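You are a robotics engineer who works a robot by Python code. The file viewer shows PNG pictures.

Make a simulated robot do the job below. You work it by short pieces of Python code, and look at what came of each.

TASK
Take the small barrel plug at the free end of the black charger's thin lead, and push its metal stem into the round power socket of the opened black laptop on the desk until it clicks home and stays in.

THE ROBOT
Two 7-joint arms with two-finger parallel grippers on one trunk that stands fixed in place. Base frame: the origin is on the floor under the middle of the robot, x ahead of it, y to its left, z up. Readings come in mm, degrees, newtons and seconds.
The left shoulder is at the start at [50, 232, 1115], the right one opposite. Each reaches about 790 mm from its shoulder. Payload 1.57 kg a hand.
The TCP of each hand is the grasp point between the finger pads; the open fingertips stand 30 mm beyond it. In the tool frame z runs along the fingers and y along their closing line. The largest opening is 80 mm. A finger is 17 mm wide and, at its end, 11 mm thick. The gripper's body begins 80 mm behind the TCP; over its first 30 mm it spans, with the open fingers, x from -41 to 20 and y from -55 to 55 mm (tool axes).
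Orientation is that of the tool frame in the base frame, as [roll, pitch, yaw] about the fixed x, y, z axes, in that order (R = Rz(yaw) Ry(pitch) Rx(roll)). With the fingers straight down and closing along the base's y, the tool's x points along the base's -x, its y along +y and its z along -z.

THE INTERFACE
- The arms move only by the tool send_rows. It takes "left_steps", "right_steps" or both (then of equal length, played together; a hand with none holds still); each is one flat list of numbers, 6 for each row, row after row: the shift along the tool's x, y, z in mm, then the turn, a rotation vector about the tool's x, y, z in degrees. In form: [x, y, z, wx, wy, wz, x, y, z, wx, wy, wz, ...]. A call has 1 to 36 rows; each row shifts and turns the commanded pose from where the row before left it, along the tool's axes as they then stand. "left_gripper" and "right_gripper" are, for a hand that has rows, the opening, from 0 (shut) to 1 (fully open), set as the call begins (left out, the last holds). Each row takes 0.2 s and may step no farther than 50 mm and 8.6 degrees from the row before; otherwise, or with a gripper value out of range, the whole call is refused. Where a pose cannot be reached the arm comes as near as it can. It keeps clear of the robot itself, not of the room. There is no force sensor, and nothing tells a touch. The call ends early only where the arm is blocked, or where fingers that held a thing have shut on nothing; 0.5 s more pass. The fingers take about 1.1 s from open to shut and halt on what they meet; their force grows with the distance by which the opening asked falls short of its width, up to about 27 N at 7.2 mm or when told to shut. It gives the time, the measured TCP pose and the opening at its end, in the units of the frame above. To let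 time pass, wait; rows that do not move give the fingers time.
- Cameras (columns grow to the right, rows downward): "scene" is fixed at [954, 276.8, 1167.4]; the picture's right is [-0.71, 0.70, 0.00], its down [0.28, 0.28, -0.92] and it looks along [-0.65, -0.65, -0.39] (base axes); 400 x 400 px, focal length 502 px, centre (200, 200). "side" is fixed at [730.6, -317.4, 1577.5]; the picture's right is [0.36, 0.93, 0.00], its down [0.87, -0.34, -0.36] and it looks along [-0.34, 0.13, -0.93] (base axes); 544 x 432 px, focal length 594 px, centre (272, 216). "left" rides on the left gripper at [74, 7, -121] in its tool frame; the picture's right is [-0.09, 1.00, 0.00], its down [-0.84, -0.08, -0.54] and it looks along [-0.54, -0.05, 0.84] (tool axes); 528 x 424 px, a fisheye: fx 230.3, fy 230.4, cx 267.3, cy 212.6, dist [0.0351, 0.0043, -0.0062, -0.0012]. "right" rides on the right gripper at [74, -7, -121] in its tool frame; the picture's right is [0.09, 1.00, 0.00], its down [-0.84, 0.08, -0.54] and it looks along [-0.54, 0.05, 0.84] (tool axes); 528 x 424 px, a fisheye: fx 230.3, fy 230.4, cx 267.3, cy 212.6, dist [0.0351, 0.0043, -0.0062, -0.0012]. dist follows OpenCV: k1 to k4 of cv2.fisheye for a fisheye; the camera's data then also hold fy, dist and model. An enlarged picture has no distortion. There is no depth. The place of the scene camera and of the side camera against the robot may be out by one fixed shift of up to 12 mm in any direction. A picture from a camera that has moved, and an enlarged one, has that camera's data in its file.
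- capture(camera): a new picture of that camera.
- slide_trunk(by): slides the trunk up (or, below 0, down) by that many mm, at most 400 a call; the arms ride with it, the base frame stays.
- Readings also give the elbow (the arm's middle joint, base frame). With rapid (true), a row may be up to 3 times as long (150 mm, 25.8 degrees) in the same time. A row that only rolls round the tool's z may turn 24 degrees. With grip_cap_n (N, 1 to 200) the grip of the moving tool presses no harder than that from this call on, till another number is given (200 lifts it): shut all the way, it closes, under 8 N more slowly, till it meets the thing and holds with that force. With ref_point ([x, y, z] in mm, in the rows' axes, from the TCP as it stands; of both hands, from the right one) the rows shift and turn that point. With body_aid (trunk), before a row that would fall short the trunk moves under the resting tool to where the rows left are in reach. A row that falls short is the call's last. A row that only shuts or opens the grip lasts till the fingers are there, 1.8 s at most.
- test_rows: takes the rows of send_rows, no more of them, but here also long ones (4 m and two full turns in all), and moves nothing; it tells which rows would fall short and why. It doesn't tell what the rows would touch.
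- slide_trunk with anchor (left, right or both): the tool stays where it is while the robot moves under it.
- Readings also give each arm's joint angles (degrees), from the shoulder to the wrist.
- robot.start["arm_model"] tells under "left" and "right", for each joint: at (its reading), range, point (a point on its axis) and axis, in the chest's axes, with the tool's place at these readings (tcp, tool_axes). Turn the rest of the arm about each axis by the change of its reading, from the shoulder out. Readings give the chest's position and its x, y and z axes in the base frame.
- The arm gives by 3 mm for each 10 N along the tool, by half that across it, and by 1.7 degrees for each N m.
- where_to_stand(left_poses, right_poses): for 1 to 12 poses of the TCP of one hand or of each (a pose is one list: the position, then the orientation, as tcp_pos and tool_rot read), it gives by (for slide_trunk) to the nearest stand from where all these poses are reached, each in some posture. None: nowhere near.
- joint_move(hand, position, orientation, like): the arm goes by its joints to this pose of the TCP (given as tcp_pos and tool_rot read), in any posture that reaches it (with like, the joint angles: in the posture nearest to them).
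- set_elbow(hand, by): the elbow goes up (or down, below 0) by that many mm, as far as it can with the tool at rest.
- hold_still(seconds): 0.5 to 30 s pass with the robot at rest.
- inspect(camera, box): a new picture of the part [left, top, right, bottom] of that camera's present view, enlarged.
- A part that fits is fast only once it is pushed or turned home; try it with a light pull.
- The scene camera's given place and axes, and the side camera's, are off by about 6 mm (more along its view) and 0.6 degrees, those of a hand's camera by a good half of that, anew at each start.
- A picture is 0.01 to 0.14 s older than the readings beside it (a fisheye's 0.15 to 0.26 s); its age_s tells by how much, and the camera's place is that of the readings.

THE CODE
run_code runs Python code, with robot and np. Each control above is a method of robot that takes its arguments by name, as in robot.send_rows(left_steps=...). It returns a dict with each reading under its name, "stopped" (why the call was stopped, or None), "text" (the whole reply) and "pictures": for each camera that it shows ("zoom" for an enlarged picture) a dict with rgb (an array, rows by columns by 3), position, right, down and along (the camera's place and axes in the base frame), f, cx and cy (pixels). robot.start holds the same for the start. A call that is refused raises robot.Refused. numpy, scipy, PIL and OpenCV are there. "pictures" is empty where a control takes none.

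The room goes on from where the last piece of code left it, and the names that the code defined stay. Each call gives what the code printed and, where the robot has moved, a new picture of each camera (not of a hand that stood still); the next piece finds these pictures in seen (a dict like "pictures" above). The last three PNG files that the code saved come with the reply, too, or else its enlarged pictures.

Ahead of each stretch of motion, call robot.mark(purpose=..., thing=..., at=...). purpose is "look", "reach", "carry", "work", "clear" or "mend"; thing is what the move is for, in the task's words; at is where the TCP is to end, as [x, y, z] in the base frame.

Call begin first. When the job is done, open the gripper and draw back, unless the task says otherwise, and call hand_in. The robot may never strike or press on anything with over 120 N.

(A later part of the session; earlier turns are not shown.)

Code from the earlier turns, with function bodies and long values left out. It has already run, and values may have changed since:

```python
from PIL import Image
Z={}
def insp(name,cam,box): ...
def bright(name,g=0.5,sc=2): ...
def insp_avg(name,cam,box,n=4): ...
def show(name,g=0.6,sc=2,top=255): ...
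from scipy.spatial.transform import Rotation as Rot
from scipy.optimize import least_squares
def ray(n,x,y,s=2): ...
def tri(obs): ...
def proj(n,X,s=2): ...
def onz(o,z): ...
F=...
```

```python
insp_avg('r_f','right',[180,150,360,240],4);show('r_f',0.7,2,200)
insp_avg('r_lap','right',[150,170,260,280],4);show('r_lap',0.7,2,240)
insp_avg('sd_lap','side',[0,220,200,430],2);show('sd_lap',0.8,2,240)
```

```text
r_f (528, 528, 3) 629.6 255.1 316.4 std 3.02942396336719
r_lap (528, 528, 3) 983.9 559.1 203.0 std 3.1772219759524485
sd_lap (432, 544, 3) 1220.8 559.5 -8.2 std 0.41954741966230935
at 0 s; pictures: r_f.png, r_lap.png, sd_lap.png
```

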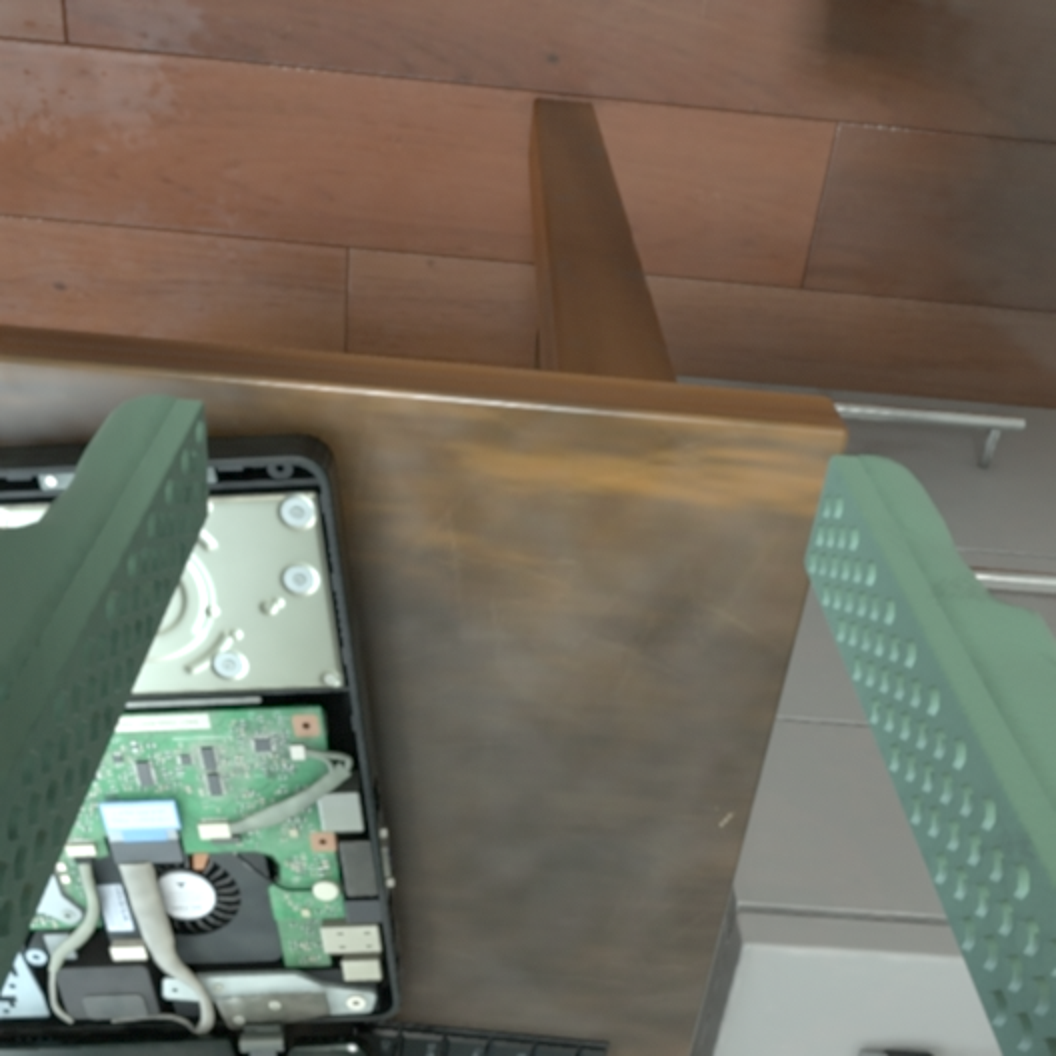

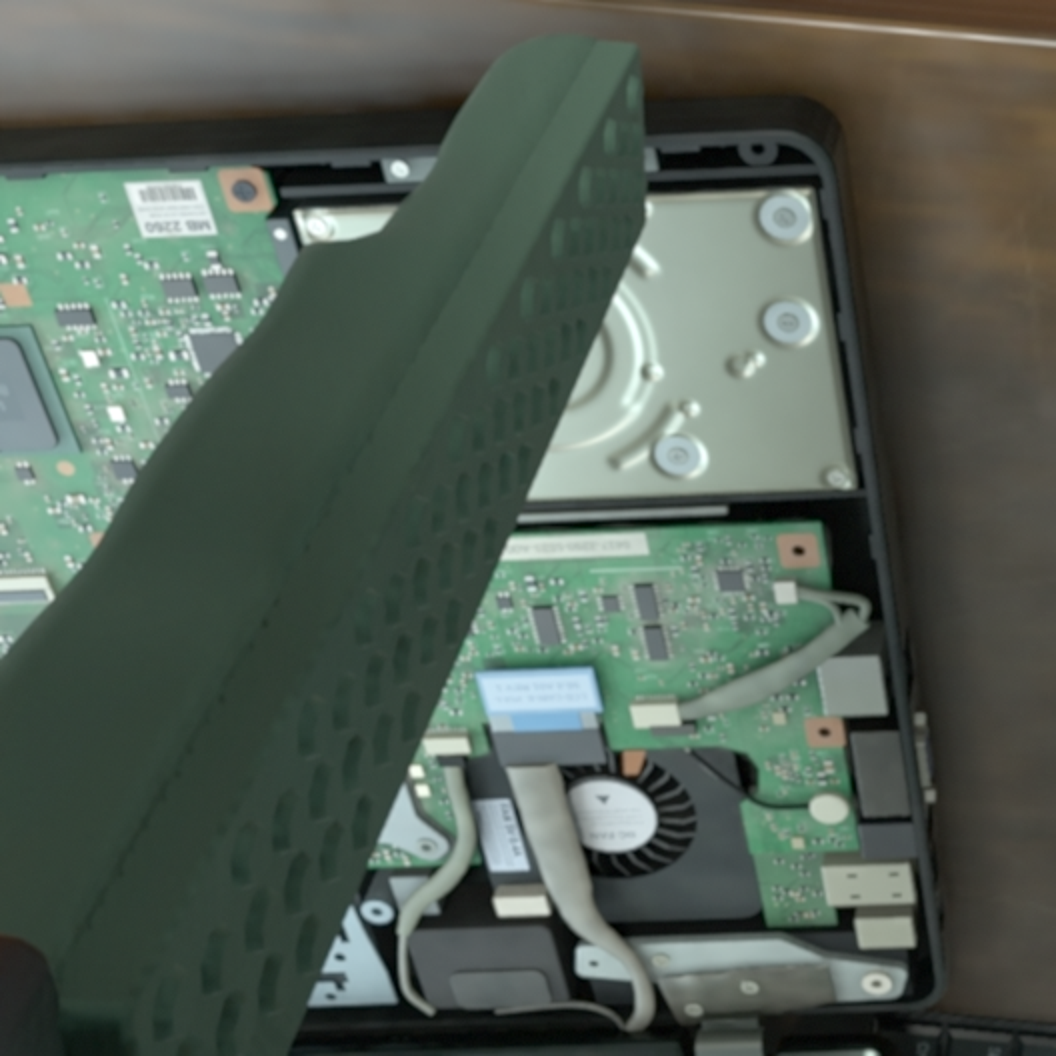

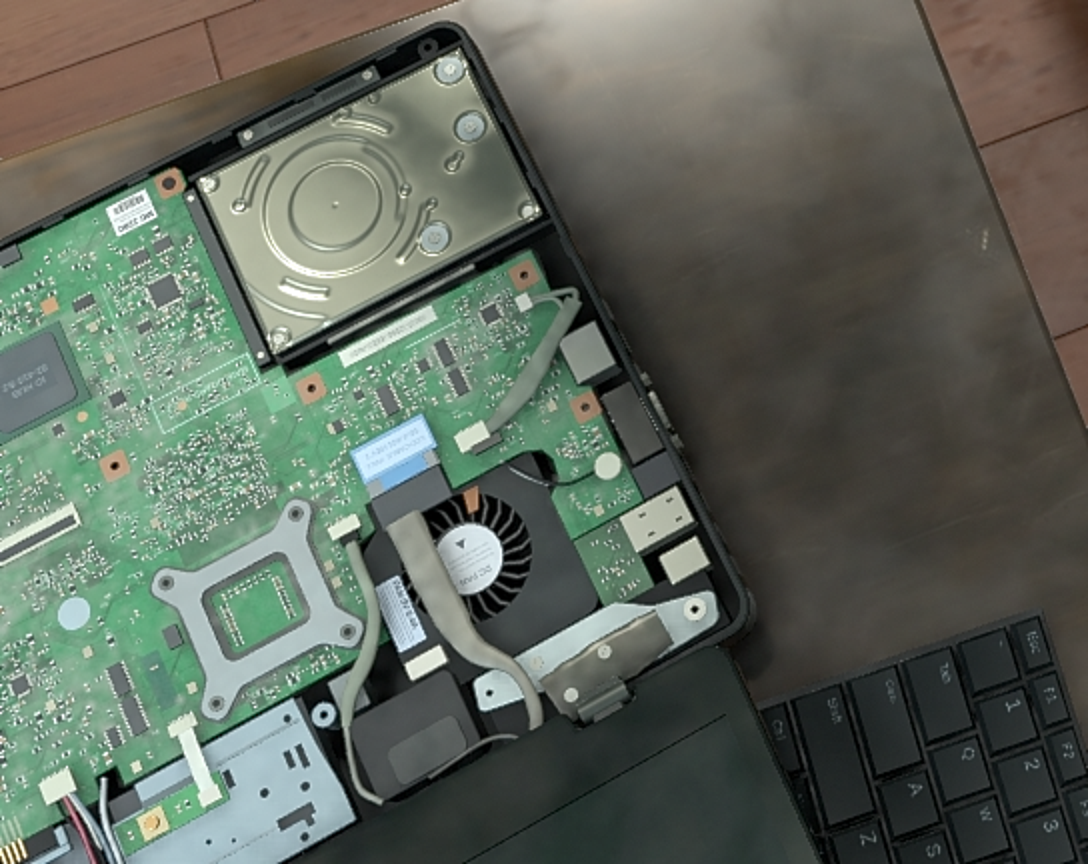

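```python
insp_avg('l_lap','left',[30,110,120,220],4);show('l_lap',0.7,2,240)
insp_avg('sc_lap2','scene',[0,150,170,320],2);show('sc_lap2',0.7,2.5,240)
insp_avg('l_lid','left',[20,190,170,330],4);show('l_lid',0.6,2,200)
```

```text
l_lap (528, 528, 3) 524.2 910.7 448.0 std 2.1644210615443558
sc_lap2 (400, 400, 3) 1181.4 470.6 117.6 std 0.42013958333333334
l_lid (528, 528, 3) 229.5 492.1 35.6 std 4.726667848150187
at 0 s; pictures: l_lap.png, sc_lap2.png, l_lid.png
```

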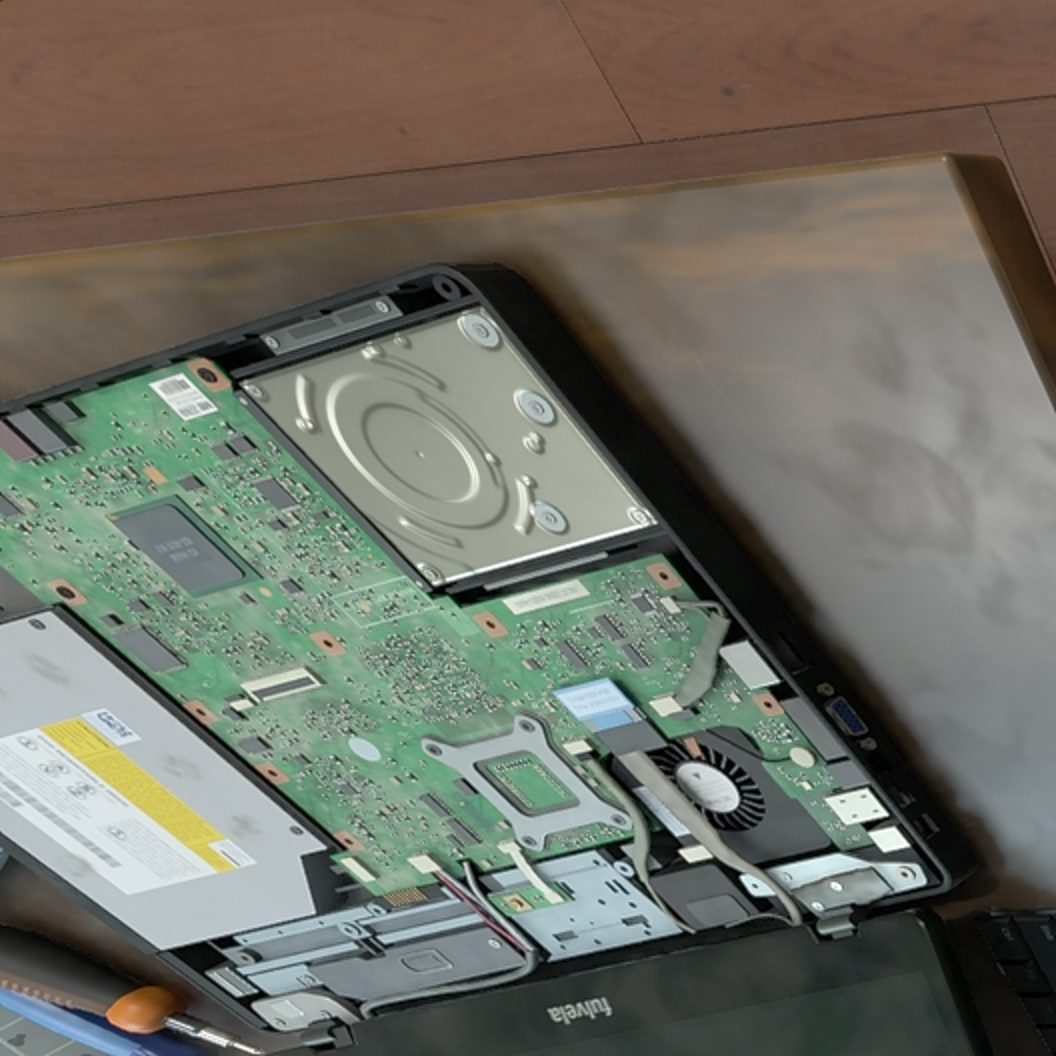

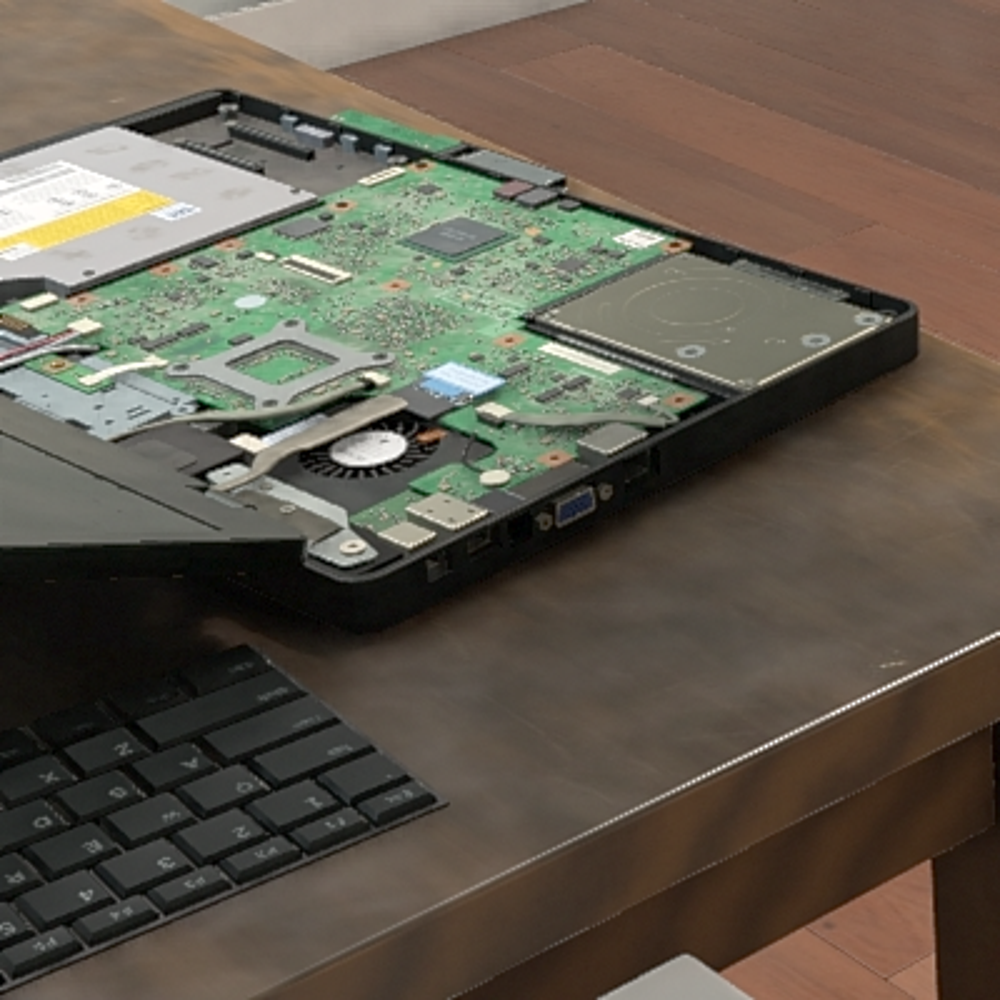

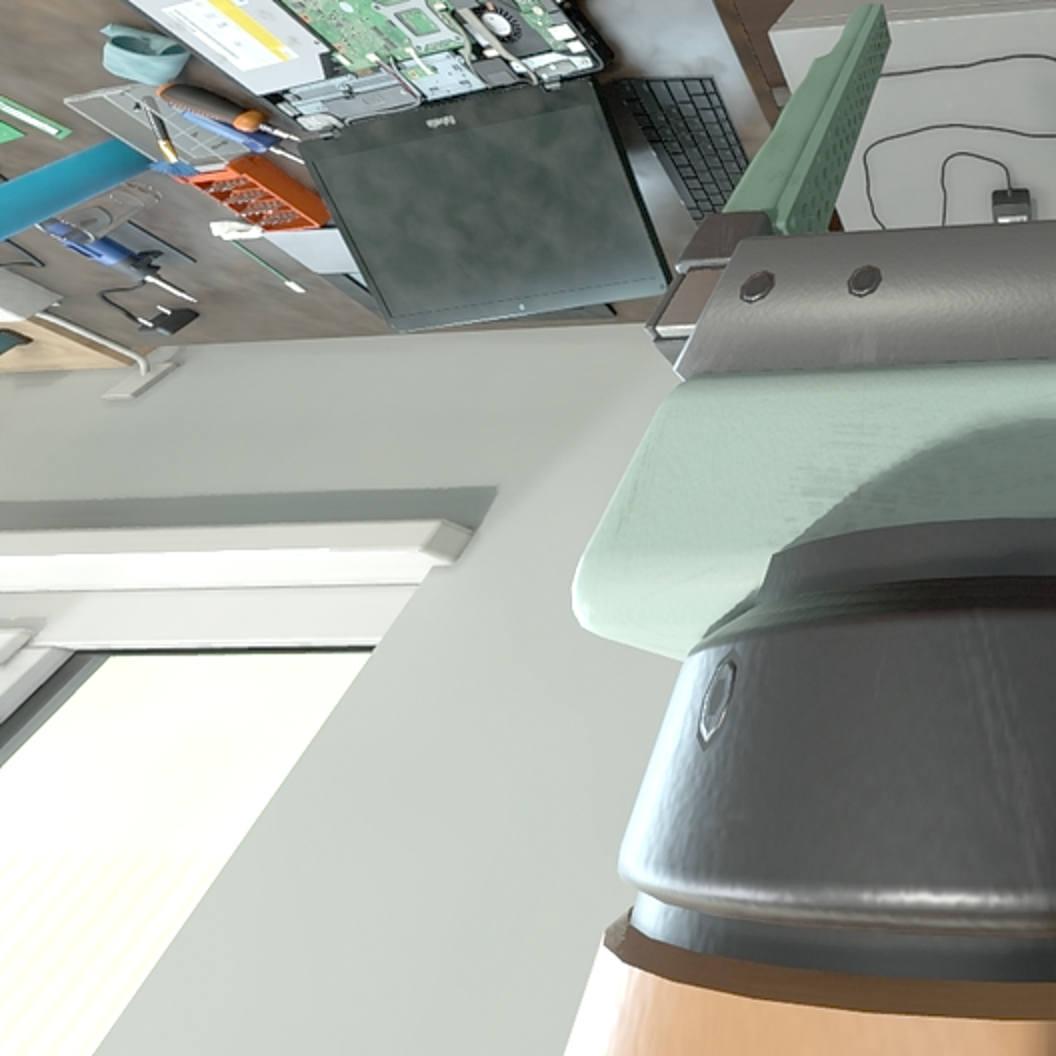

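```python
def cam_of(n):
    if n.startswith('sc'): return 'scene'
    if n.startswith('sd') or n.startswith('side'): return 'side'
    return 'left' if n[0]=='l' else 'right'
CAMS=['scene','side','left','right']
def RT(r,h): return Rot.from_euler('xyz',r[h+'_tool_rot'],degrees=True).as_matrix(),np.array(r[h+'_tcp_pos'],float)
POSE={'L0':RT(robot.start,'left'),'R0':RT(robot.start,'right')}
OPEN={'L0':80,'R0':80}
FT=[('R0',-1,-1,('sc_rf',188,579,2.5)),('R0',1,-1,('sc_rf',289,556,2.5)),('R0',-1,1,('sc_rf',707,693,2.5)),
('R0',-1,-1,('sd_rf',287,666,2)),('R0',-1,1,('sd_rf',901,468,2)),
('R0',1,-1,('r_lap',638,43,2)),('R0',-1,-1,('r_lap',645,222,2)),('R0',1,1,('r_f',831,455,2)),('R0',-1,1,('r_f',805,567,2)),
('L0',-1,-1,('sc_lf1',375,577,2)),('L0',1,-1,('sc_lf1',518,524,2)),('L0',-1,1,('sc_lf2',192,584,2)),
('L0',-1,-1,('sd_lf',223,680,2)),('L0',-1,1,('sd_lf',857,452,2)),('L0',1,1,('sd_lf',788,340,2)),
('L0',1,-1,('l_p',329,243,2)),('L0',-1,-1,('l_p',351,333,2)),('L0',1,1,('l_p',858,197,2)),('L0',-1,1,('l_p',853,294,2))]
F.pop('cab');F.pop('desk')
F['nut1']=[('sc_s',555,361),('l_s',578,553)]
F.update({
'h1':[('l_lap',481,330),('sd_lap',450,68),('r_lap',785,217),('sc_lap2',869,319,2.5)],
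'h2':[('l_lap',535,407),('sd_lap',470,127),('r_lap',789,322),('sc_b',780,45)],
'h3':[('l_lap',550,517),('sd_lap',435,238),('r_lap',679,456),('sc_b',441,75)],
'pad2':[('l_lap',664,576),('sd_lap',523,274),('r_lap',798,550),('sc_b',407,208)],
'pad3':[('l_lap',206,373),('sd_lap',170,182),('r_lap',244,190),('sc_lap2',675,244,2.5)],
'pad4':[('l_lap',490,624),('sd_lap',311,388),('sc_lap2',509,341,2.5)],
'pad5':[('l_lap',327,643),('sd_lap',114,465),('sc_lap2',396,286,2.5)],
'cpu':[('l_lap',621,820),('sd_lap',347,631),('r_lap',427,847)],
'hb':[('l_s',214,1002),('sd_a',222,772),('r_s',10,804),('sc_lap2',227,473,2.5)],
'hl':[('l_p',359,128),('sd_cab',446,366)],
'hr':[('l_p',698,100),('sd_cab',1011,146)],
'cab':[('l_p',60,312),('sd_cab',59,627),('sc_lap2',685,956,2.5)],
'desk':[('l_lap',948,155),('r_f',843,432),('side0',210,186,1),('scene0',219,234,1)],
'scr':[('r_f',726,820),('sd_lap',985,238),('sc_lap2',893,664,2.5)],
})
def corr(n,c):
    p=Z[n];B=np.array([p['right'],p['down'],p['along']]).T
    U,_,Vt=np.linalg.svd(B);B=U@Vt
    return B@Rot.from_rotvec(np.radians(c[3:])).as_matrix(),np.array(p['position'])+B@c[:3]
def res_mm(o,X,C):
    n,x,y=o[:3];s=o[3] if len(o)>3 else 2
    B,t=corr(n,C[cam_of(n)]);p=Z[n];v=B.T@(X-t)
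    d=np.array([(x/s-p['cx'])/p['f'],(y/s-p['cy'])/p['f']])
    return (v[:2]/v[2]-d)*p['f']  # in px of that picture
def solve():
    keys=list(F);X0=np.concatenate([tri(F[k])[0] for k in keys])
    x0=np.r_[np.zeros(24),8.5,0,30,X0]
    def f(x):
        C={c:x[6*i:6*i+6] for i,c in enumerate(CAMS)};hx,dy,hz=x[24:27];r=[]
        for c in CAMS:
            r+=list(C[c]/(np.array([7,7,9,.45,.45,.45]) if c in('scene','side') else np.array([2.2,2.2,3,.25,.25,.25])))
        r+=[(hx-8.5)/.5,dy/.5,(hz-30)/.5]
        for ps,sx,sy,o in FT:
            R,t=POSE[ps];r+=list(res_mm(o,t+R@[sx*hx,sy*(OPEN[ps]/2+dy),hz],C)/1.5)
        for i,k in enumerate(keys):
            for o in F[k]: r+=list(res_mm(o,x[27+3*i:30+3*i],C)/(1.5 if k in('cab','desk','scr','tip','tail','hl','hr') else .6))
        return np.array(r)
    s=least_squares(f,x0,loss='soft_l1');x=s.x
    C={c:x[6*i:6*i+6] for i,c in enumerate(CAMS)}
    cov=np.linalg.inv(s.jac.T@s.jac);sd=np.sqrt(np.diag(cov))
    P={k:x[27+3*i:30+3*i] for i,k in enumerate(keys)}
    for i,c in enumerate(CAMS):print(c,C[c],sd[6*i:6*i+6])
    print('fing',x[24:27])
    for ps,sx,sy,o in FT:
        R,t=POSE[ps];print(ps,o[0],res_mm(o,t+R@[sx*x[24],sy*(OPEN[ps]/2+x[25]),x[26]],C))
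    for i,k in enumerate(keys):print(k,P[k],sd[27+3*i:30+3*i],np.array([np.linalg.norm(res_mm(o,P[k],C)) for o in F[k]]))
    return C,P
C,P=solve()
```

```text
scene [-1.96  3.25 -6.01 -0.22  0.38  0.45] [0.99 1.16 1.3  0.07 0.08 0.16]
side [ 4.99  0.97 -7.09 -0.37  0.24  0.1 ] [1.68 2.75 0.89 0.22 0.12 0.04]
left [-2.09  2.63 -5.63 -0.38  0.03 -0.1 ] [0.43 0.66 0.94 0.18 0.1  0.06]
right [-1.7  -0.4   0.32  0.03  0.13  0.02] [0.4  0.59 0.72 0.16 0.1  0.09]
fing [ 8.23  0.89 30.1 ]
R0 sc_rf [0.09 0.11]
R0 sc_rf [0.24 0.23]
R0 sc_rf [-0.42  0.41]
R0 sd_rf [0.27 0.3 ]
R0 sd_rf [-0.72  0.08]
R0 r_lap [-0.15  0.28]
R0 r_lap [-0.04  0.15]
R0 r_f [0.51 0.28]
R0 r_f [-0.29 -1.33]
L0 sc_lf1 [ 0.24 -0.98]
L0 sc_lf1 [ 0.26 -0.47]
L0 sc_lf2 [-0.82  1.19]
L0 sd_lf [ 0.04 -0.94]
L0 sd_lf [0.01 0.56]
L0 sd_lf [ 0.62 -0.19]
L0 l_p [-0.09 -0.93]
L0 l_p [-0.61  0.07]
L0 l_p [0.57 0.45]
L0 l_p [0.22 0.12]
pad [ 523.32 -420.55  765.84] [0.55 0.51 0.96] [0.21 0.45 0.11 0.09]
hinge [ 600.54 -406.05  770.76] [0.58 0.57 1.11] [0.18 0.4  0.44 0.56]
nut1 [ 544.39 -394.57  761.42] [0.58 0.54 0.99] [0.19 0.45]
nut2 [ 520.64 -397.9   761.51] [0.57 0.54 0.96] [0.35 0.36]
u1 [ 565.18 -413.08  769.19] [0.56 0.53 1.04] [0.31 0.15 0.08 0.14]
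u2 [ 563.81 -403.18  769.21] [0.56 0.52 1.03] [0.28 0.14 0.09 0.32]
u3 [ 570.73 -402.2   769.29] [0.56 0.53 1.04] [0.25 0.21 0.13 0.13]
u4 [ 572.16 -412.08  769.28] [0.57 0.55 1.05] [0.14 0.18 0.31 0.15]
tip [ 670.21 -179.93  725.87] [0.91 0.57 1.17] [3.47 1.28 1.05]
tail [ 670.33 -133.38  725.95] [0.92 0.52 1.12] [0.69 0.37 0.91]
h1 [ 391.47 -429.72  767.19] [0.55 0.45 0.81] [0.28 0.63 0.08 0.19]
h2 [ 414.65 -429.09  767.31] [0.54 0.47 0.79] [0.43 0.04 0.51 0.24]
h3 [ 448.75 -451.32  767.35] [0.54 0.5  0.86] [0.37 0.15 0.12 0.18]
pad2 [ 471.95 -426.97  765.7 ] [0.55 0.49 0.88] [0.41 0.6  0.05 0.05]
pad3 [ 395.6  -531.83  766.43] [0.55 0.64 0.94] [0.57 0.34 0.11 0.45]
pad4 [ 483.4  -504.79  765.59] [0.6  0.72 1.1 ] [0.17 0.19 0.3 ]
pad5 [ 484.72 -572.3   765.74] [0.6  0.81 1.2 ] [0.23 0.08 0.33]
cpu [ 566.02 -513.24  767.93] [0.66 0.73 1.25] [0.95 0.73 0.21]
hb [ 601.24 -475.59  769.51] [0.58 0.65 1.19] [0.16 0.12 0.15 0.19]
hl [ 569.78 -113.42  622.84] [1.37 1.03 3.23] [0.79 0.41]
hr [570.1   54.29 622.91] [1.45 1.37 3.4 ] [0.26 0.14]
cab [ 610.37 -242.51  719.  ] [0.98 0.76 1.48] [0.48 0.15 0.52]
desk [ 358.98 -267.07  747.22] [0.89 0.8  1.31] [0.92 0.65 0.73 0.81]
scr [ 513.37 -274.54  749.91] [0.99 0.8  1.27] [0.26 0.52 0.36]
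at 0 s; pictures: none, as the robot has not moved
```

```python
def cray(n,x,y,s=2):
    B,t=corr(n,C[cam_of(n)]);p=Z[n];d=B@np.array([(x/s-p['cx'])/p['f'],(y/s-p['cy'])/p['f'],1]);return t,d/np.linalg.norm(d)
def cproj(n,X,s=2):
    B,t=corr(n,C[cam_of(n)]);p=Z[n];v=(np.array(X)-t)@B
    return np.stack([v[...,0]/v[...,2]*p['f']+p['cx'],v[...,1]/v[...,2]*p['f']+p['cy']],-1)*s
def onplane(o,X0,nn):
    a,d=cray(*o);return a+d*((np.array(X0)-a)@nn)/(d@nn)
ez=np.array([0,0,1.])
for nm,xy in dict(tip=(138,244),s1=(183,207),s2=(200,240),b1=(184,195),b2=(207,248),c1=(276,158),c2=(299,210),d1=(301,162),d2=(313,192),tail=(352,158)).items():
    print(nm,onplane(('sd_plug',*xy,1),[0,0,726],ez))
# laptop wall direction
w=[onplane(('sd_lap',*xy),[0,0,770],ez) for xy in [(481,53),(737,575)]]
print(w,np.degrees(np.arctan2(*(w[1]-w[0])[[1,0]])))
for a,b in [('u1','u4'),('u2','u3'),('nut2','nut1'),('u1','u2'),('u4','u3')]: print(np.degrees(np.arctan2(*(P[b]-P[a])[[1,0]])))
yaw=np.radians(8.0);el=np.array([np.cos(yaw),np.sin(yaw),0]);en=np.array([-np.sin(yaw),np.cos(yaw),0])
import cv2
def rect(n,O,e1,e2,r1,r2,k=20,top=100,g=.7):
    a=np.arange(r1[0],r1[1],1/k)+.5/k;b=np.arange(r2[0],r2[1],1/k)+.5/k
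    X=O+a[None,:,None]*e1+b[:,None,None]*e2
    uv=(cproj(n,X,1)-.5).astype(np.float32)
    im=cv2.remap(Z[n]['rgb'].astype(np.float32),uv[...,0],uv[...,1],cv2.INTER_CUBIC)
    return (np.clip(im/top,0,1)**g*255).astype(np.uint8)
insp_avg('l_s2','left',[88,180,108,200],12)
insp_avg('sc_s2','scene',[78,230,98,250],12)
O=P['nut1']-3.2*en
ims=[rect(n,O,-el,-ez,(-25,15),(-12,12),top=t) for n,t in [('sc_s2',45),('l_s2',25)]]
Image.fromarray(np.vstack(ims)).save('rect.png')
AM=robot.start['arm_model']['right']
def fk(q,zc=1114.8):
    R=np.eye(3);t=np.zeros(3);pts=[]
    for i in range(7):
        p=np.array(AM['point'][i]);a=np.array(AM['axis'][i]);a=a/np.linalg.norm(a)
        pts.append(R@p+t)
        Ri=Rot.from_rotvec(a*np.radians(q[i]-AM['at'][i])).as_matrix()
        t=t+R@(p-Ri@p);R=R@Ri
    o=np.array([0,0,zc])
    return R@np.array(AM['tool_axes']).T,R@np.array(AM['tcp'])+t+o,np.array(pts)+o
for e in [2,5,10,15,20,25,30,40]:
    q=list(AM['at']);q[3]=e;_,_,pts=fk(q);print(e,np.linalg.norm(pts[5]-pts[1]))
```

```text
tip [ 670.13 -179.71  726.  ]
s1 [ 666.81 -168.54  726.  ]
s2 [ 673.87 -168.03  726.  ]
b1 [ 664.75 -167.41  726.  ]
b2 [ 675.79 -167.37  726.  ]
c1 [ 664.8  -147.48  726.  ]
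c2 [ 675.69 -147.45  726.  ]
d1 [ 667.32 -143.19  726.  ]
d2 [ 673.51 -143.41  726.  ]
tail [ 670.29 -133.44  726.  ]
[array([ 390.76, -417.57,  770.  ]), array([ 595.12, -389.99,  770.  ])] 7.684880269027534
8.140358522500554
8.049747873364922
7.9949913248582165
97.89427377624047
98.23358947314108
l_s2 (528, 528, 3) 1969.7 2010.5 499.3 std 4.58551076071164
sc_s2 (400, 400, 3) 8033.5 1992.0 -440.0 std 0.7509316846888832
2 580.1578927108274
5 580.7406556252935
10 580.8276218938466
15 579.8092455442766
20 577.6874666770592
25 574.4663275113777
30 570.1519647607755
40 558.2785144842837
at 0 s; pictures: rect.png
```

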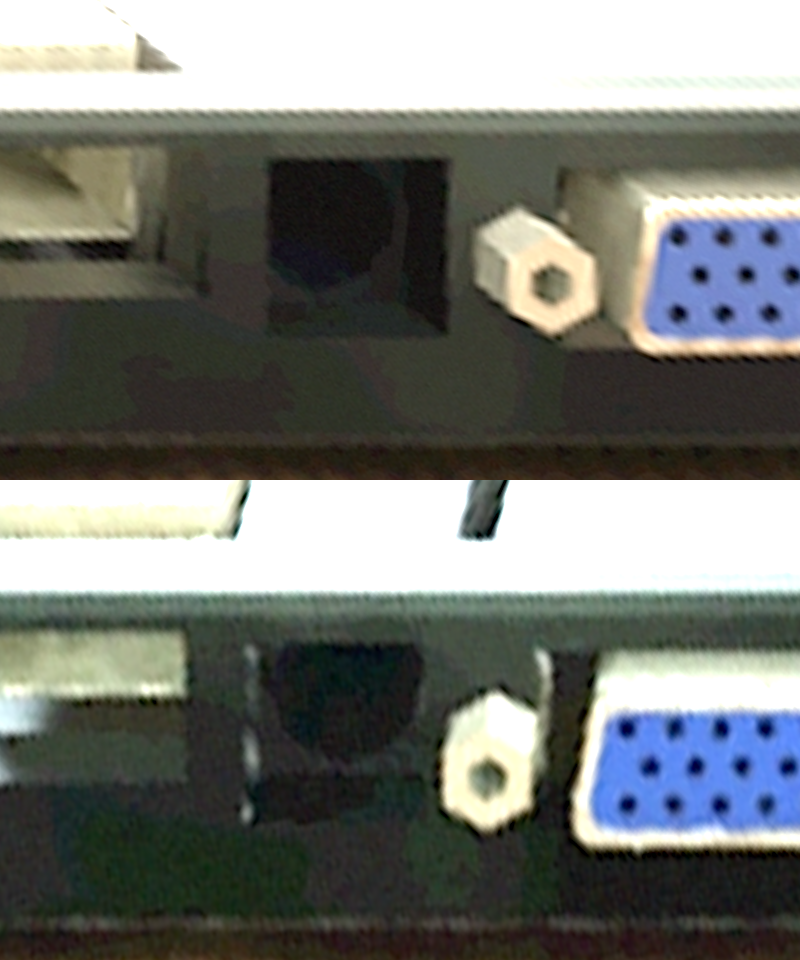

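```python
def Rtool(roll,yaw=0,pitch=0):
    t=np.radians(roll)
    R=np.array([[0,1,0],[np.cos(t),0,np.sin(t)],[np.sin(t),0,-np.cos(t)]]).T
    return Rot.from_euler('z',yaw,degrees=True).as_matrix()@Rot.from_euler('x',pitch,degrees=True).as_matrix()@R
def pose(R,t): return [float(v) for v in np.r_[t,Rot.from_matrix(R).as_euler('xyz',degrees=True)]]
S=P['nut1']+7.7*el-2.4*en+.2*ez;print(S)
G=np.array([670.3,-153.2,725.7])
for roll in [10,11,11.5,12,13,14,16,18,20,25]:
    R=Rtool(roll);t=G-28*R[:,2]
    R2=Rtool(roll,8);t2=S+14*en-28*R2[:,2]
    r=robot.where_to_stand(right_poses=[pose(R,t),pose(R,t+[0,0,40]),pose(R2,t2)])
    print(roll,r['text'])
```

```text
[ 552.35 -395.87  761.62]
10 by: None
11 by: None
11.5 by: None
12 by: None
13 by: None
14 by: None
16 by: None
18 by: None
20 by: -100.0
25 by: -100.0
at 0 s; pictures: scene, side
```

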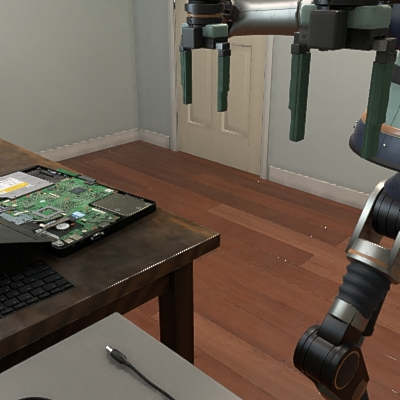

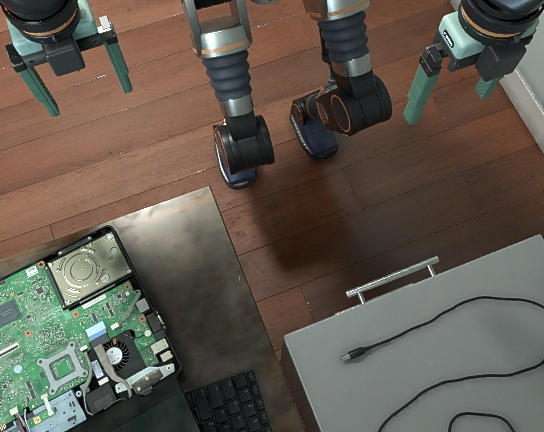

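```python
def rows_from(R0,t0,poses):
    out=[]
    for R,t in poses:
        out+=list(R0.T@(t-t0))+list(np.degrees(Rot.from_matrix(R0.T@R).as_rotvec()));R0,t0=R,t
    return [float(v) for v in out]
def line(R0,t0,R1,t1,n,ease=False):
    w=Rot.from_matrix(R0.T@R1).as_rotvec();u=np.arange(1,n+1)/n
    if ease:u=u*u*(3-2*u)
    return [(R0@Rot.from_rotvec(w*a).as_matrix(),t0+(t1-t0)*a) for a in u]
R0,t0=POSE['R0']
for roll in [10,11,12,13,14,16,18,20]:
    R=Rtool(roll);t=G-28*R[:,2]+[0,0,157]
    wr=t-210*R[:,2]
    r=robot.test_rows(right_steps=rows_from(R0,t0,line(R0,t0,R,t,14)))
    print(roll,np.linalg.norm(wr-[50,-232.1,1114.8]),r['text'])
```

```text
10 584.327559009052 right hand would fall short: row 10, 11, 12, 13, 14 (row 10: joint 1, 2 at its end (1 is at the shoulder); short by 11.0 mm and 2.0 degrees; no clear posture reaches the last pose from here; it does with the tool turned by [0.0, -15.0, 0.0] degrees about the base axes; with body_aid the robot looks for a place from which the rows are in reach)
11 580.2784962270356 right hand would fall short: row 10, 11, 12, 13, 14 (row 10: joint 1, 2 at its end (1 is at the shoulder); short by 8.0 mm and 1.0 degrees; another posture of the arm reaches the last pose; with body_aid the robot looks for a place from which the rows are in reach)
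12 576.2445369340896 right hand would fall short: row 10, 11, 12, 13, 14 (row 10: joint 1, 2 at its end (1 is at the shoulder); short by 5.0 mm and 1.0 degrees; another posture of the arm reaches the last pose; with body_aid the robot looks for a place from which the rows are in reach)
13 572.2272422928074 right hand would fall short: row 11, 12, 13, 14 (row 11: joint 1, 2 at its end (1 is at the shoulder); short by 34.0 mm and 6.0 degrees; another posture of the arm reaches the last pose; with body_aid the robot looks for a place from which the rows are in reach)
14 568.2282024004553 right hand would fall short: row 11, 12, 13, 14 (row 11: joint 1, 2 at its end (1 is at the shoulder); short by 32.0 mm and 6.0 degrees; another posture of the arm reaches the last pose; with body_aid the robot looks for a place from which the rows are in reach)
16 560.2913928254559 right hand would fall short: row 11, 12, 13, 14 (row 11: joint 1, 2 at its end (1 is at the shoulder); short by 26.0 mm and 5.0 degrees; another posture of the arm reaches the last pose; with body_aid the robot looks for a place from which the rows are in reach)
18 552.4474124254604 right hand would fall short: row 11, 12, 13, 14 (row 11: joint 1, 2 at its end (1 is at the shoulder); short by 21.0 mm and 4.0 degrees; another posture of the arm reaches the last pose; with body_aid the robot looks for a place from which the rows are in reach)
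20 544.7100329146534 right hand would fall short: row 11, 12, 13, 14 (row 11: joint 1, 2 at its end (1 is at the shoulder); short by 15.0 mm and 3.0 degrees; another posture of the arm reaches the last pose; with body_aid the robot looks for a place from which the rows are in reach)
at 0 s; pictures: scene, side
```

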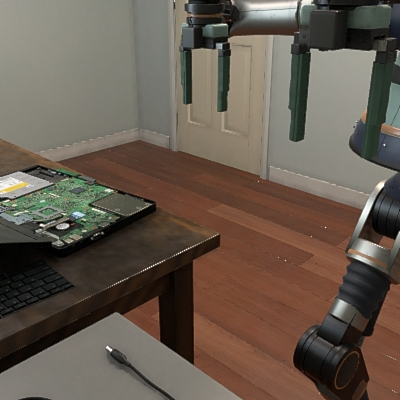

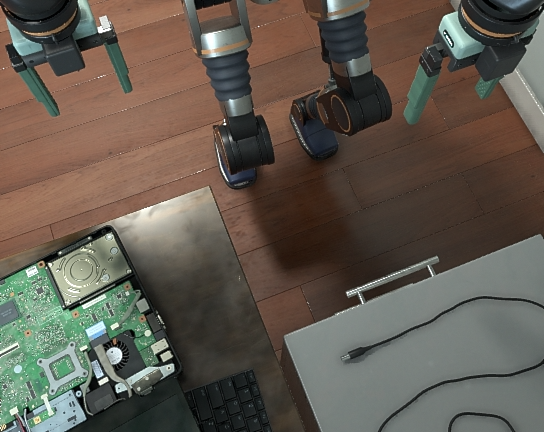

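```python
rng=np.array(AM['range'])
def ik(R,t,q0,zc,w=.02,fix=None):
    def f(q):
        Rq,tq,_=fk(q,zc)
        r=np.r_[tq-t,np.degrees(Rot.from_matrix(R.T@Rq).as_rotvec())*4,w*(q-q0)]
        if fix: r=np.r_[r,q[fix[0]]-fix[1]]
        return r
    s=least_squares(f,np.clip(q0,rng[:,0]+1,rng[:,1]-1),bounds=(rng[:,0],rng[:,1]));return s.x,np.linalg.norm(s.fun[:6])
zc=1114.8-157
R=Rtool(12);t=G-28*R[:,2]
qs=np.array(AM['at'])
for q3 in [-60,-30,0,20,40,60,80,100,120,140]:
    for g in [(90,5,q3,25,-80,80,-80),(90,5,q3,25,80,-80,80)]:
        q,e=ik(R,t,np.array(g,float),zc,.002,(2,q3))
        if e<1: print(q,round(e,2),fk(q,zc)[2][3])
for dz in [0,-40,-80]:
  for mid in [(400,-330),(400,-400),(330,-300)]:
    Rm=R0@Rot.from_rotvec(.3*Rot.from_matrix(R0.T@R).as_rotvec()).as_matrix();tm=np.array([*mid,950+dz])
    ps=line(R0,t0,Rm,tm,5)+line(Rm,tm,R,t+[0,0,157+20],10)
    print(dz,mid,robot.test_rows(right_steps=rows_from(R0,t0,ps))['text'][:200])
```

```text
[  84.52    1.67  -60.     22.43 -123.44   84.36  -72.26] 0.0 [ 344.52 -223.46  939.64]
[ 84.52   1.68 -60.    22.45  56.56 -84.35 107.76] 0.0 [ 344.52 -223.51  939.63]
[  80.44   -2.42  -30.     22.43 -153.15   88.34  -76.72] 0.0 [ 342.65 -209.77  926.06]
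[ 80.43  -2.41 -30.    22.46  26.86 -88.34 103.29] 0.0 [ 342.64 -209.8   926.02]
[ 78.92  -8.03  -0.    22.47  -3.14 -89.58  97.41] 0.0 [ 340.06 -191.05  921.34]
[ 79.6  -11.83  20.    22.47 -22.93 -88.68  93.53] 0.0 [ 338.32 -178.47  923.95]
[ 81.55 -15.11  40.    22.47 -42.32 -86.56  90.22] 0.0 [ 336.83 -167.74  930.65]
[ 84.52 -17.5   60.    22.46 -61.25 -83.54  87.83] 0.0 [ 335.75 -160.03  940.43]
[ 88.15 -18.74  80.    22.45 100.08  79.97 -93.43] 0.0 [ 335.19 -156.07  952.03]
[ 88.15 -18.75  80.    22.46 -79.92 -79.96  86.57] 0.0 [ 335.18 -156.04  952.05]
[ 92.   -18.75 100.    22.45 -98.65 -76.2   86.52] 0.0 [ 335.17 -156.05  964.27]
0 (400, -330) right hand would fall short: row 12, 13, 14, 15 (row 12: joint 1, 2 at its end (1 is at the shoulder); short by 33.0 mm and 6.0 degrees; another posture of the arm reaches the last pose; with body_aid
0 (400, -400) right hand would fall short: row 12, 13, 14, 15 (row 12: joint 1, 2 at its end (1 is at the shoulder); short by 22.0 mm and 4.0 degrees; another posture of the arm reaches the last pose; with body_aid
0 (330, -300) right hand would fall short: row 12, 13, 14, 15 (row 12: joint 1, 2 at its end (1 is at the shoulder); short by 21.0 mm and 3.0 degrees; another posture of the arm reaches the last pose; with body_aid
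-40 (400, -330) right hand would fall short: row 11, 12, 13, 14, 15 (row 11: joint 1, 2 at its end (1 is at the shoulder); short by 5.0 mm and 1.0 degrees; another posture of the arm reaches the last pose; with body_
-40 (400, -400) right hand would fall short: row 12, 13, 14, 15 (row 12: joint 1, 2 at its end (1 is at the shoulder); short by 26.0 mm and 4.0 degrees; another posture of the arm reaches the last pose; with body_aid
-40 (330, -300) right hand would fall short: row 12, 13, 14, 15 (row 12: joint 1, 2 at its end (1 is at the shoulder); short by 24.0 mm and 4.0 degrees; another posture of the arm reaches the last pose; with body_aid
-80 (400, -330) right hand would fall short: row 11, 12, 13, 14, 15 (row 11: joint 1, 2 at its end (1 is at the shoulder); short by 12.0 mm and 2.0 degrees; another posture of the arm reaches the last pose; with body
-80 (400, -400) right hand would fall short: row 12, 13, 14, 15 (row 12: joint 1, 2 at its end (1 is at the shoulder); short by 32.0 mm and 5.0 degrees; another posture of the arm reaches the last pose; with body_aid
-80 (330, -300) right hand would fall short: row 12, 13, 14, 15 (row 12: joint 1, 2 at its end (1 is at the shoulder); short by 30.0 mm and 5.0 degrees; another posture of the arm reaches the last pose; with body_aid
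at 0 s; pictures: scene, side
```

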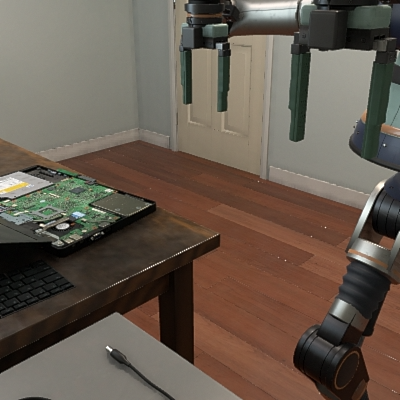

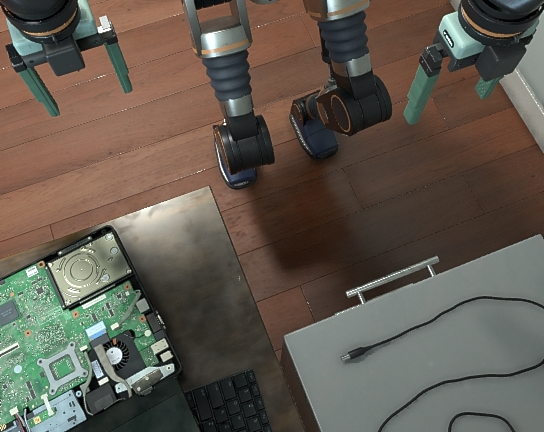

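```python
Rg=Rtool(12);tg=G-28*Rg[:,2]
th=tg+[0,0,150+45]
for q3 in [-70,-90,-110]:
    q,e=ik(Rg,th,np.array((90,5,q3,25,-80,80,-80),float),1114.8,.002,(2,q3));print(q,e)
    for u in np.linspace(0,1,9):
        Rq,tq,pts=fk(qs+(q-qs)*u);print('   ',tq,Rq[:,2],pts[3])
```

```text
[  90.45    1.49  -70.     20.24 -112.34   85.79  -72.47] 4.202130893848061e-05
    [ 287.3 -375.2  980.8] [ 0.  0. -1.] [  64.9 -526.2 1094. ]
    [ 335.73 -390.2   955.59] [ 0.06  0.23 -0.97] [  74.98 -516.96 1041.45]
    [ 388.18 -385.72  919.33] [ 0.1   0.41 -0.91] [ 106.24 -496.92  997.08]
    [ 444.19 -354.81  882.3 ] [ 0.09  0.53 -0.84] [ 153.64 -466.81  968.78]
    [ 498.76 -301.66  855.07] [ 0.05  0.58 -0.81] [ 209.37 -427.88  961.77]
    [ 546.6  -240.15  843.63] [ 0.    0.55 -0.83] [ 264.28 -381.81  977.61]
    [ 587.53 -187.77  850.73] [-0.01  0.44 -0.9 ] [ 309.43 -330.55 1014.05]
    [ 626.23 -157.75  881.71] [ 0.05  0.25 -0.97] [ 337.69 -276.25 1065.46]
    [ 664.48 -153.2   948.09] [ 0.21  0.   -0.98] [ 344.86 -221.08 1124.  ]
[ 93.87   2.1  -90.    20.24 -92.55  82.29 -71.69] 2.3378657792616585e-05
    [ 287.3 -375.2  980.8] [ 0.  0. -1.] [  64.9 -526.2 1094. ]
    [ 329.38 -379.    948.19] [ 0.01  0.27 -0.96] [  75.79 -516.83 1041.23]
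    [ 377.61 -360.57  907.86] [ 0.01  0.47 -0.88] [ 108.29 -496.49  997.12]
    [ 428.8  -317.04  869.88] [-0.02  0.6  -0.8 ] [ 156.97 -466.    969.89]
    [ 476.97 -256.82  842.36] [-0.08  0.64 -0.76] [ 213.52 -426.76  964.75]
    [ 519.35 -196.89  828.88] [-0.14  0.6  -0.79] [ 268.39 -380.66  982.96]
    [ 560.84 -155.24  833.05] [-0.13  0.46 -0.88] [ 312.55 -329.84 1021.74]
    [ 609.68 -141.91  866.14] [-0.02  0.26 -0.97] [ 339.12 -276.56 1075.04]
    [ 664.48 -153.2   948.09] [ 0.21  0.   -0.98] [ 344.39 -222.98 1134.78]
[  97.29    1.49 -110.     20.24  -72.6    78.73  -72.16] 2.0764031020184058e-05
    [ 287.3 -375.2  980.8] [ 0.  0. -1.] [  64.9 -526.2 1094. ]
    [ 322.54 -367.48  941.1 ] [-0.04  0.3  -0.95] [  76.63 -516.5  1040.26]
    [ 365.19 -335.21  897.7 ] [-0.08  0.54 -0.84] [ 110.64 -495.38  995.83]
    [ 409.61 -279.91  859.37] [-0.14  0.67 -0.73] [ 160.95 -463.83  969.4 ]
    [ 449.58 -214.12  830.93] [-0.23  0.69 -0.68] [ 218.55 -423.54  966.18]
    [ 485.93 -157.5   813.54] [-0.28  0.63 -0.72] [ 273.39 -376.72  987.02]
    [ 529.42 -127.79  812.88] [-0.25  0.48 -0.84] [ 316.31 -325.83 1028.54]
    [ 591.32 -130.48  848.01] [-0.09  0.26 -0.96] [ 340.71 -273.25 1084.13]
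    [ 664.48 -153.2   948.09] [ 0.21 -0.   -0.98] [ 343.39 -221.07 1145.52]
at 0 s; pictures: none, as the robot has not moved
```

```python
wfull=Rot.from_matrix(R0.T@Rg).as_rotvec()
for tm,fr in [((600,-170,800),1),((600,-170,830),1),((560,-200,810),.8),((500,-240,810),.6),((420,-290,820),.4),((420,-290,820),1),((350,-300,820),.3)]:
    Rm=R0@Rot.from_rotvec(fr*wfull).as_matrix();tm=np.array(tm,float)
    ps=line(R0,t0,Rm,tm,14)+line(Rm,tm,Rm,tm+[0,0,155],5)+line(Rm,tm+[0,0,155],Rg,tg+[0,0,155],10)
    print(tm,fr,robot.test_rows(right_steps=rows_from(R0,t0,ps))['text'][:260])
```

```text
[ 600. -170.  800.] 1 right hand would fall short: row 11, 12, 13, 14, 25, 26, 27, 28, 29 (row 11: joint 1, 2 at its end (1 is at the shoulder); short by 23.0 mm and 5.0 degrees; another posture of the arm reaches the last pose; with body_aid the robot looks for a place from which 
[ 600. -170.  830.] 1 right hand would fall short: row 11, 12, 13, 14, 24, 25, 26, 27, 28, 29 (row 11: joint 1, 2 at its end (1 is at the shoulder); short by 11.0 mm and 2.0 degrees; another posture of the arm reaches the last pose; with body_aid the robot looks for a place from wh
[ 560. -200.  810.] 0.8 right hand would fall short: row 12, 13, 14, 24, 25, 26, 27, 28, 29 (row 12: joint 1, 2 at its end (1 is at the shoulder); short by 13.0 mm and 2.0 degrees; another posture of the arm reaches the last pose; with body_aid the robot looks for a place from which 
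[ 500. -240.  810.] 0.6 right hand would fall short: row 14, 23, 24, 25, 26, 27, 28, 29 (row 14: joint 1, 2 at its end (1 is at the shoulder); short by 7.0 mm and 1.0 degrees; another posture of the arm reaches the last pose; with body_aid the robot looks for a place from which the r
[ 420. -290.  820.] 0.4 right hand would fall short: row 25, 26, 27, 28, 29 (row 25: joint 1, 2 at its end (1 is at the shoulder); short by 16.0 mm and 3.0 degrees; another posture of the arm reaches the last pose; with body_aid the robot looks for a place from which the rows are in 
[ 420. -290.  820.] 1 right hand would fall short: row 25, 26, 27, 28, 29 (row 25: joint 1, 2 at its end (1 is at the shoulder); short by 12.0 mm and 0.0 degrees; another posture of the arm reaches the last pose; with body_aid the robot looks for a place from which the rows are in 
[ 350. -300.  820.] 0.3 every row is in reach
at 0 s; pictures: scene, side
```

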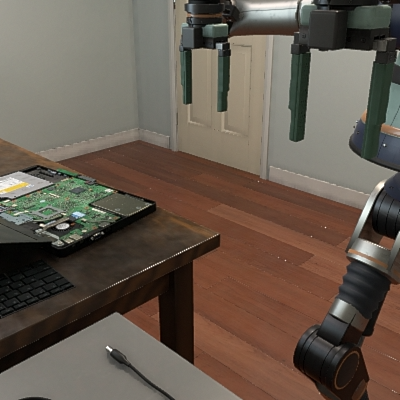

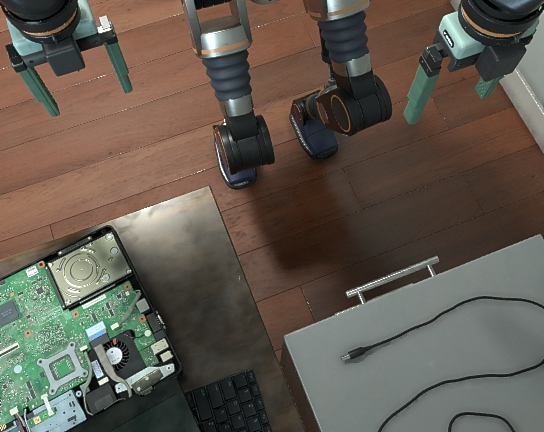

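```python
def bez(R0,t0,ctrl,R1,t1,n,rend=1.0):
    from math import comb
    pts=np.array([t0]+[np.array(c,float) for c in ctrl]+[t1]);m=len(pts)-1
    uu=np.linspace(0,1,400);cur=sum(comb(m,i)*(uu**i*(1-uu)**(m-i))[:,None]*pts[i] for i in range(m+1))
    s=np.r_[0,np.cumsum(np.linalg.norm(np.diff(cur,axis=0),axis=1))];s/=s[-1]
    v=np.minimum(np.minimum(np.arange(1,n+1),np.arange(n,0,-1)),3.);a=np.cumsum(v)/v.sum()
    w=Rot.from_matrix(R0.T@R1).as_rotvec()
    return [(R0@Rot.from_rotvec(w*min(1,x/rend)).as_matrix(),np.array([np.interp(x,s,cur[:,k]) for k in range(3)])) for x in a]
for c in [(300,-230,980),(300,-170,980),(330,-200,950),(300,-250,930),(330,-250,900),(360,-200,900),(290,-280,900),(300,-200,900),(400,-170,930)]:
    th=tg+[0,0,155+30]
    ps=bez(R0,t0,[c],Rg,th,18)+line(Rg,th,Rg,tg+[0,0,155],3)
    print(c,robot.test_rows(right_steps=rows_from(R0,t0,ps))['text'][:160])
```

```text
(300, -230, 980) right hand would fall short: row 13, 14, 15, 16, 17, 18, 21 (row 13: joint 1, 2 at its end (1 is at the shoulder); short by 20.0 mm and 4.0 degrees; another pos
(300, -170, 980) right hand would fall short: row 13, 14, 15, 16, 17, 18, 21 (row 13: joint 1, 2 at its end (1 is at the shoulder); short by 27.0 mm and 5.0 degrees; another pos
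(330, -200, 950) right hand would fall short: row 13, 14, 15, 16, 17, 18, 20 (row 13: joint 1, 2 at its end (1 is at the shoulder); short by 24.0 mm and 4.0 degrees; another pos
(300, -250, 930) right hand would fall short: row 13, 14, 15, 16, 17, 18, 20 (row 13: joint 1, 2 at its end (1 is at the shoulder); short by 21.0 mm and 4.0 degrees; another pos
(330, -250, 900) right hand would fall short: row 13, 14, 15, 16, 17, 18, 20 (row 13: joint 1, 2 at its end (1 is at the shoulder); short by 23.0 mm and 4.0 degrees; another pos
(360, -200, 900) right hand would fall short: row 13, 14, 15, 16, 17, 18, 20 (row 13: joint 1, 2 at its end (1 is at the shoulder); short by 29.0 mm and 5.0 degrees; another pos
(290, -280, 900) right hand would fall short: row 13, 14, 15, 16, 17, 18, 20 (row 13: joint 1, 2 at its end (1 is at the shoulder); short by 20.0 mm and 4.0 degrees; another pos
(300, -200, 900) right hand would fall short: row 13, 14, 15, 16, 17, 18, 20 (row 13: joint 1, 2 at its end (1 is at the shoulder); short by 27.0 mm and 5.0 degrees; another pos
(400, -170, 930) right hand would fall short: row 13, 14, 15, 16, 17, 18, 20 (row 13: joint 1, 2 at its end (1 is at the shoulder); short by 30.0 mm and 6.0 degrees; another pos
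at 0 s; pictures: scene, side
```

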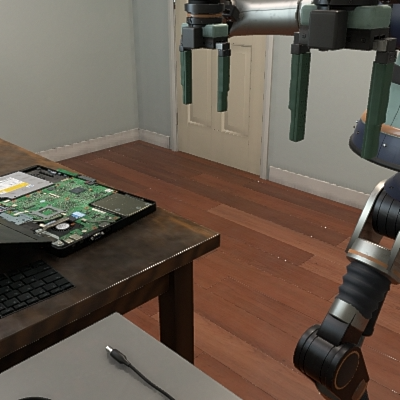

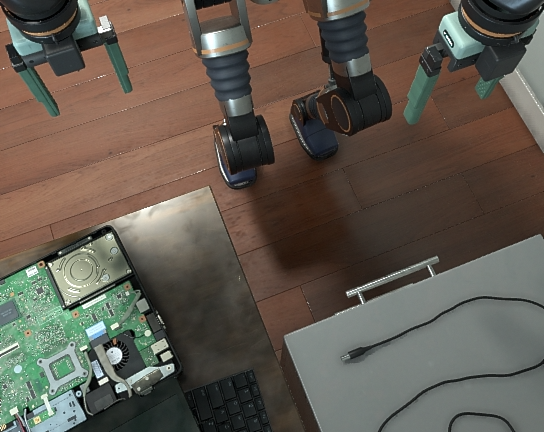

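```python
tm=np.array([600,-165,795.])
for c in [[(330,-310,800)],[(300,-330,800)],[(320,-320,820),(380,-260,800)],[(300,-340,820),(350,-260,800)],[(320,-300,820),(350,-220,790)],[(290,-350,800),(320,-250,790)]]:
  for n in [16,24]:
    ps=bez(R0,t0,c,Rg,tm,n)+line(Rg,tm,Rg,tm+[0,0,155],4)+line(Rg,tm+[0,0,155],Rg,tg+[0,0,155],4)
    print(c,n,robot.test_rows(right_steps=rows_from(R0,t0,ps))['text'][:160])
```

```text
[(330, -310, 800)] 16 every row is in reach
[(330, -310, 800)] 24 every row is in reach
[(300, -330, 800)] 16 right hand would fall short: row 11, 12, 13, 14, 15, 16, 24 (row 11: joint 1, 2 at its end (1 is at the shoulder); short by 8.0 mm and 1.0 degrees; another post
[(300, -330, 800)] 24 every row is in reach
[(320, -320, 820), (380, -260, 800)] 16 right hand would fall short: row 11, 12, 13, 14, 15, 16, 24 (row 11: joint 1, 2 at its end (1 is at the shoulder); short by 12.0 mm and 2.0 degrees; another pos
[(320, -320, 820), (380, -260, 800)] 24 every row is in reach
[(300, -340, 820), (350, -260, 800)] 16 every row is in reach
[(300, -340, 820), (350, -260, 800)] 24 every row is in reach
[(320, -300, 820), (350, -220, 790)] 16 every row is in reach
[(320, -300, 820), (350, -220, 790)] 24 every row is in reach
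[(290, -350, 800), (320, -250, 790)] 16 every row is in reach
[(290, -350, 800), (320, -250, 790)] 24 every row is in reach
at 0 s; pictures: scene, side
```

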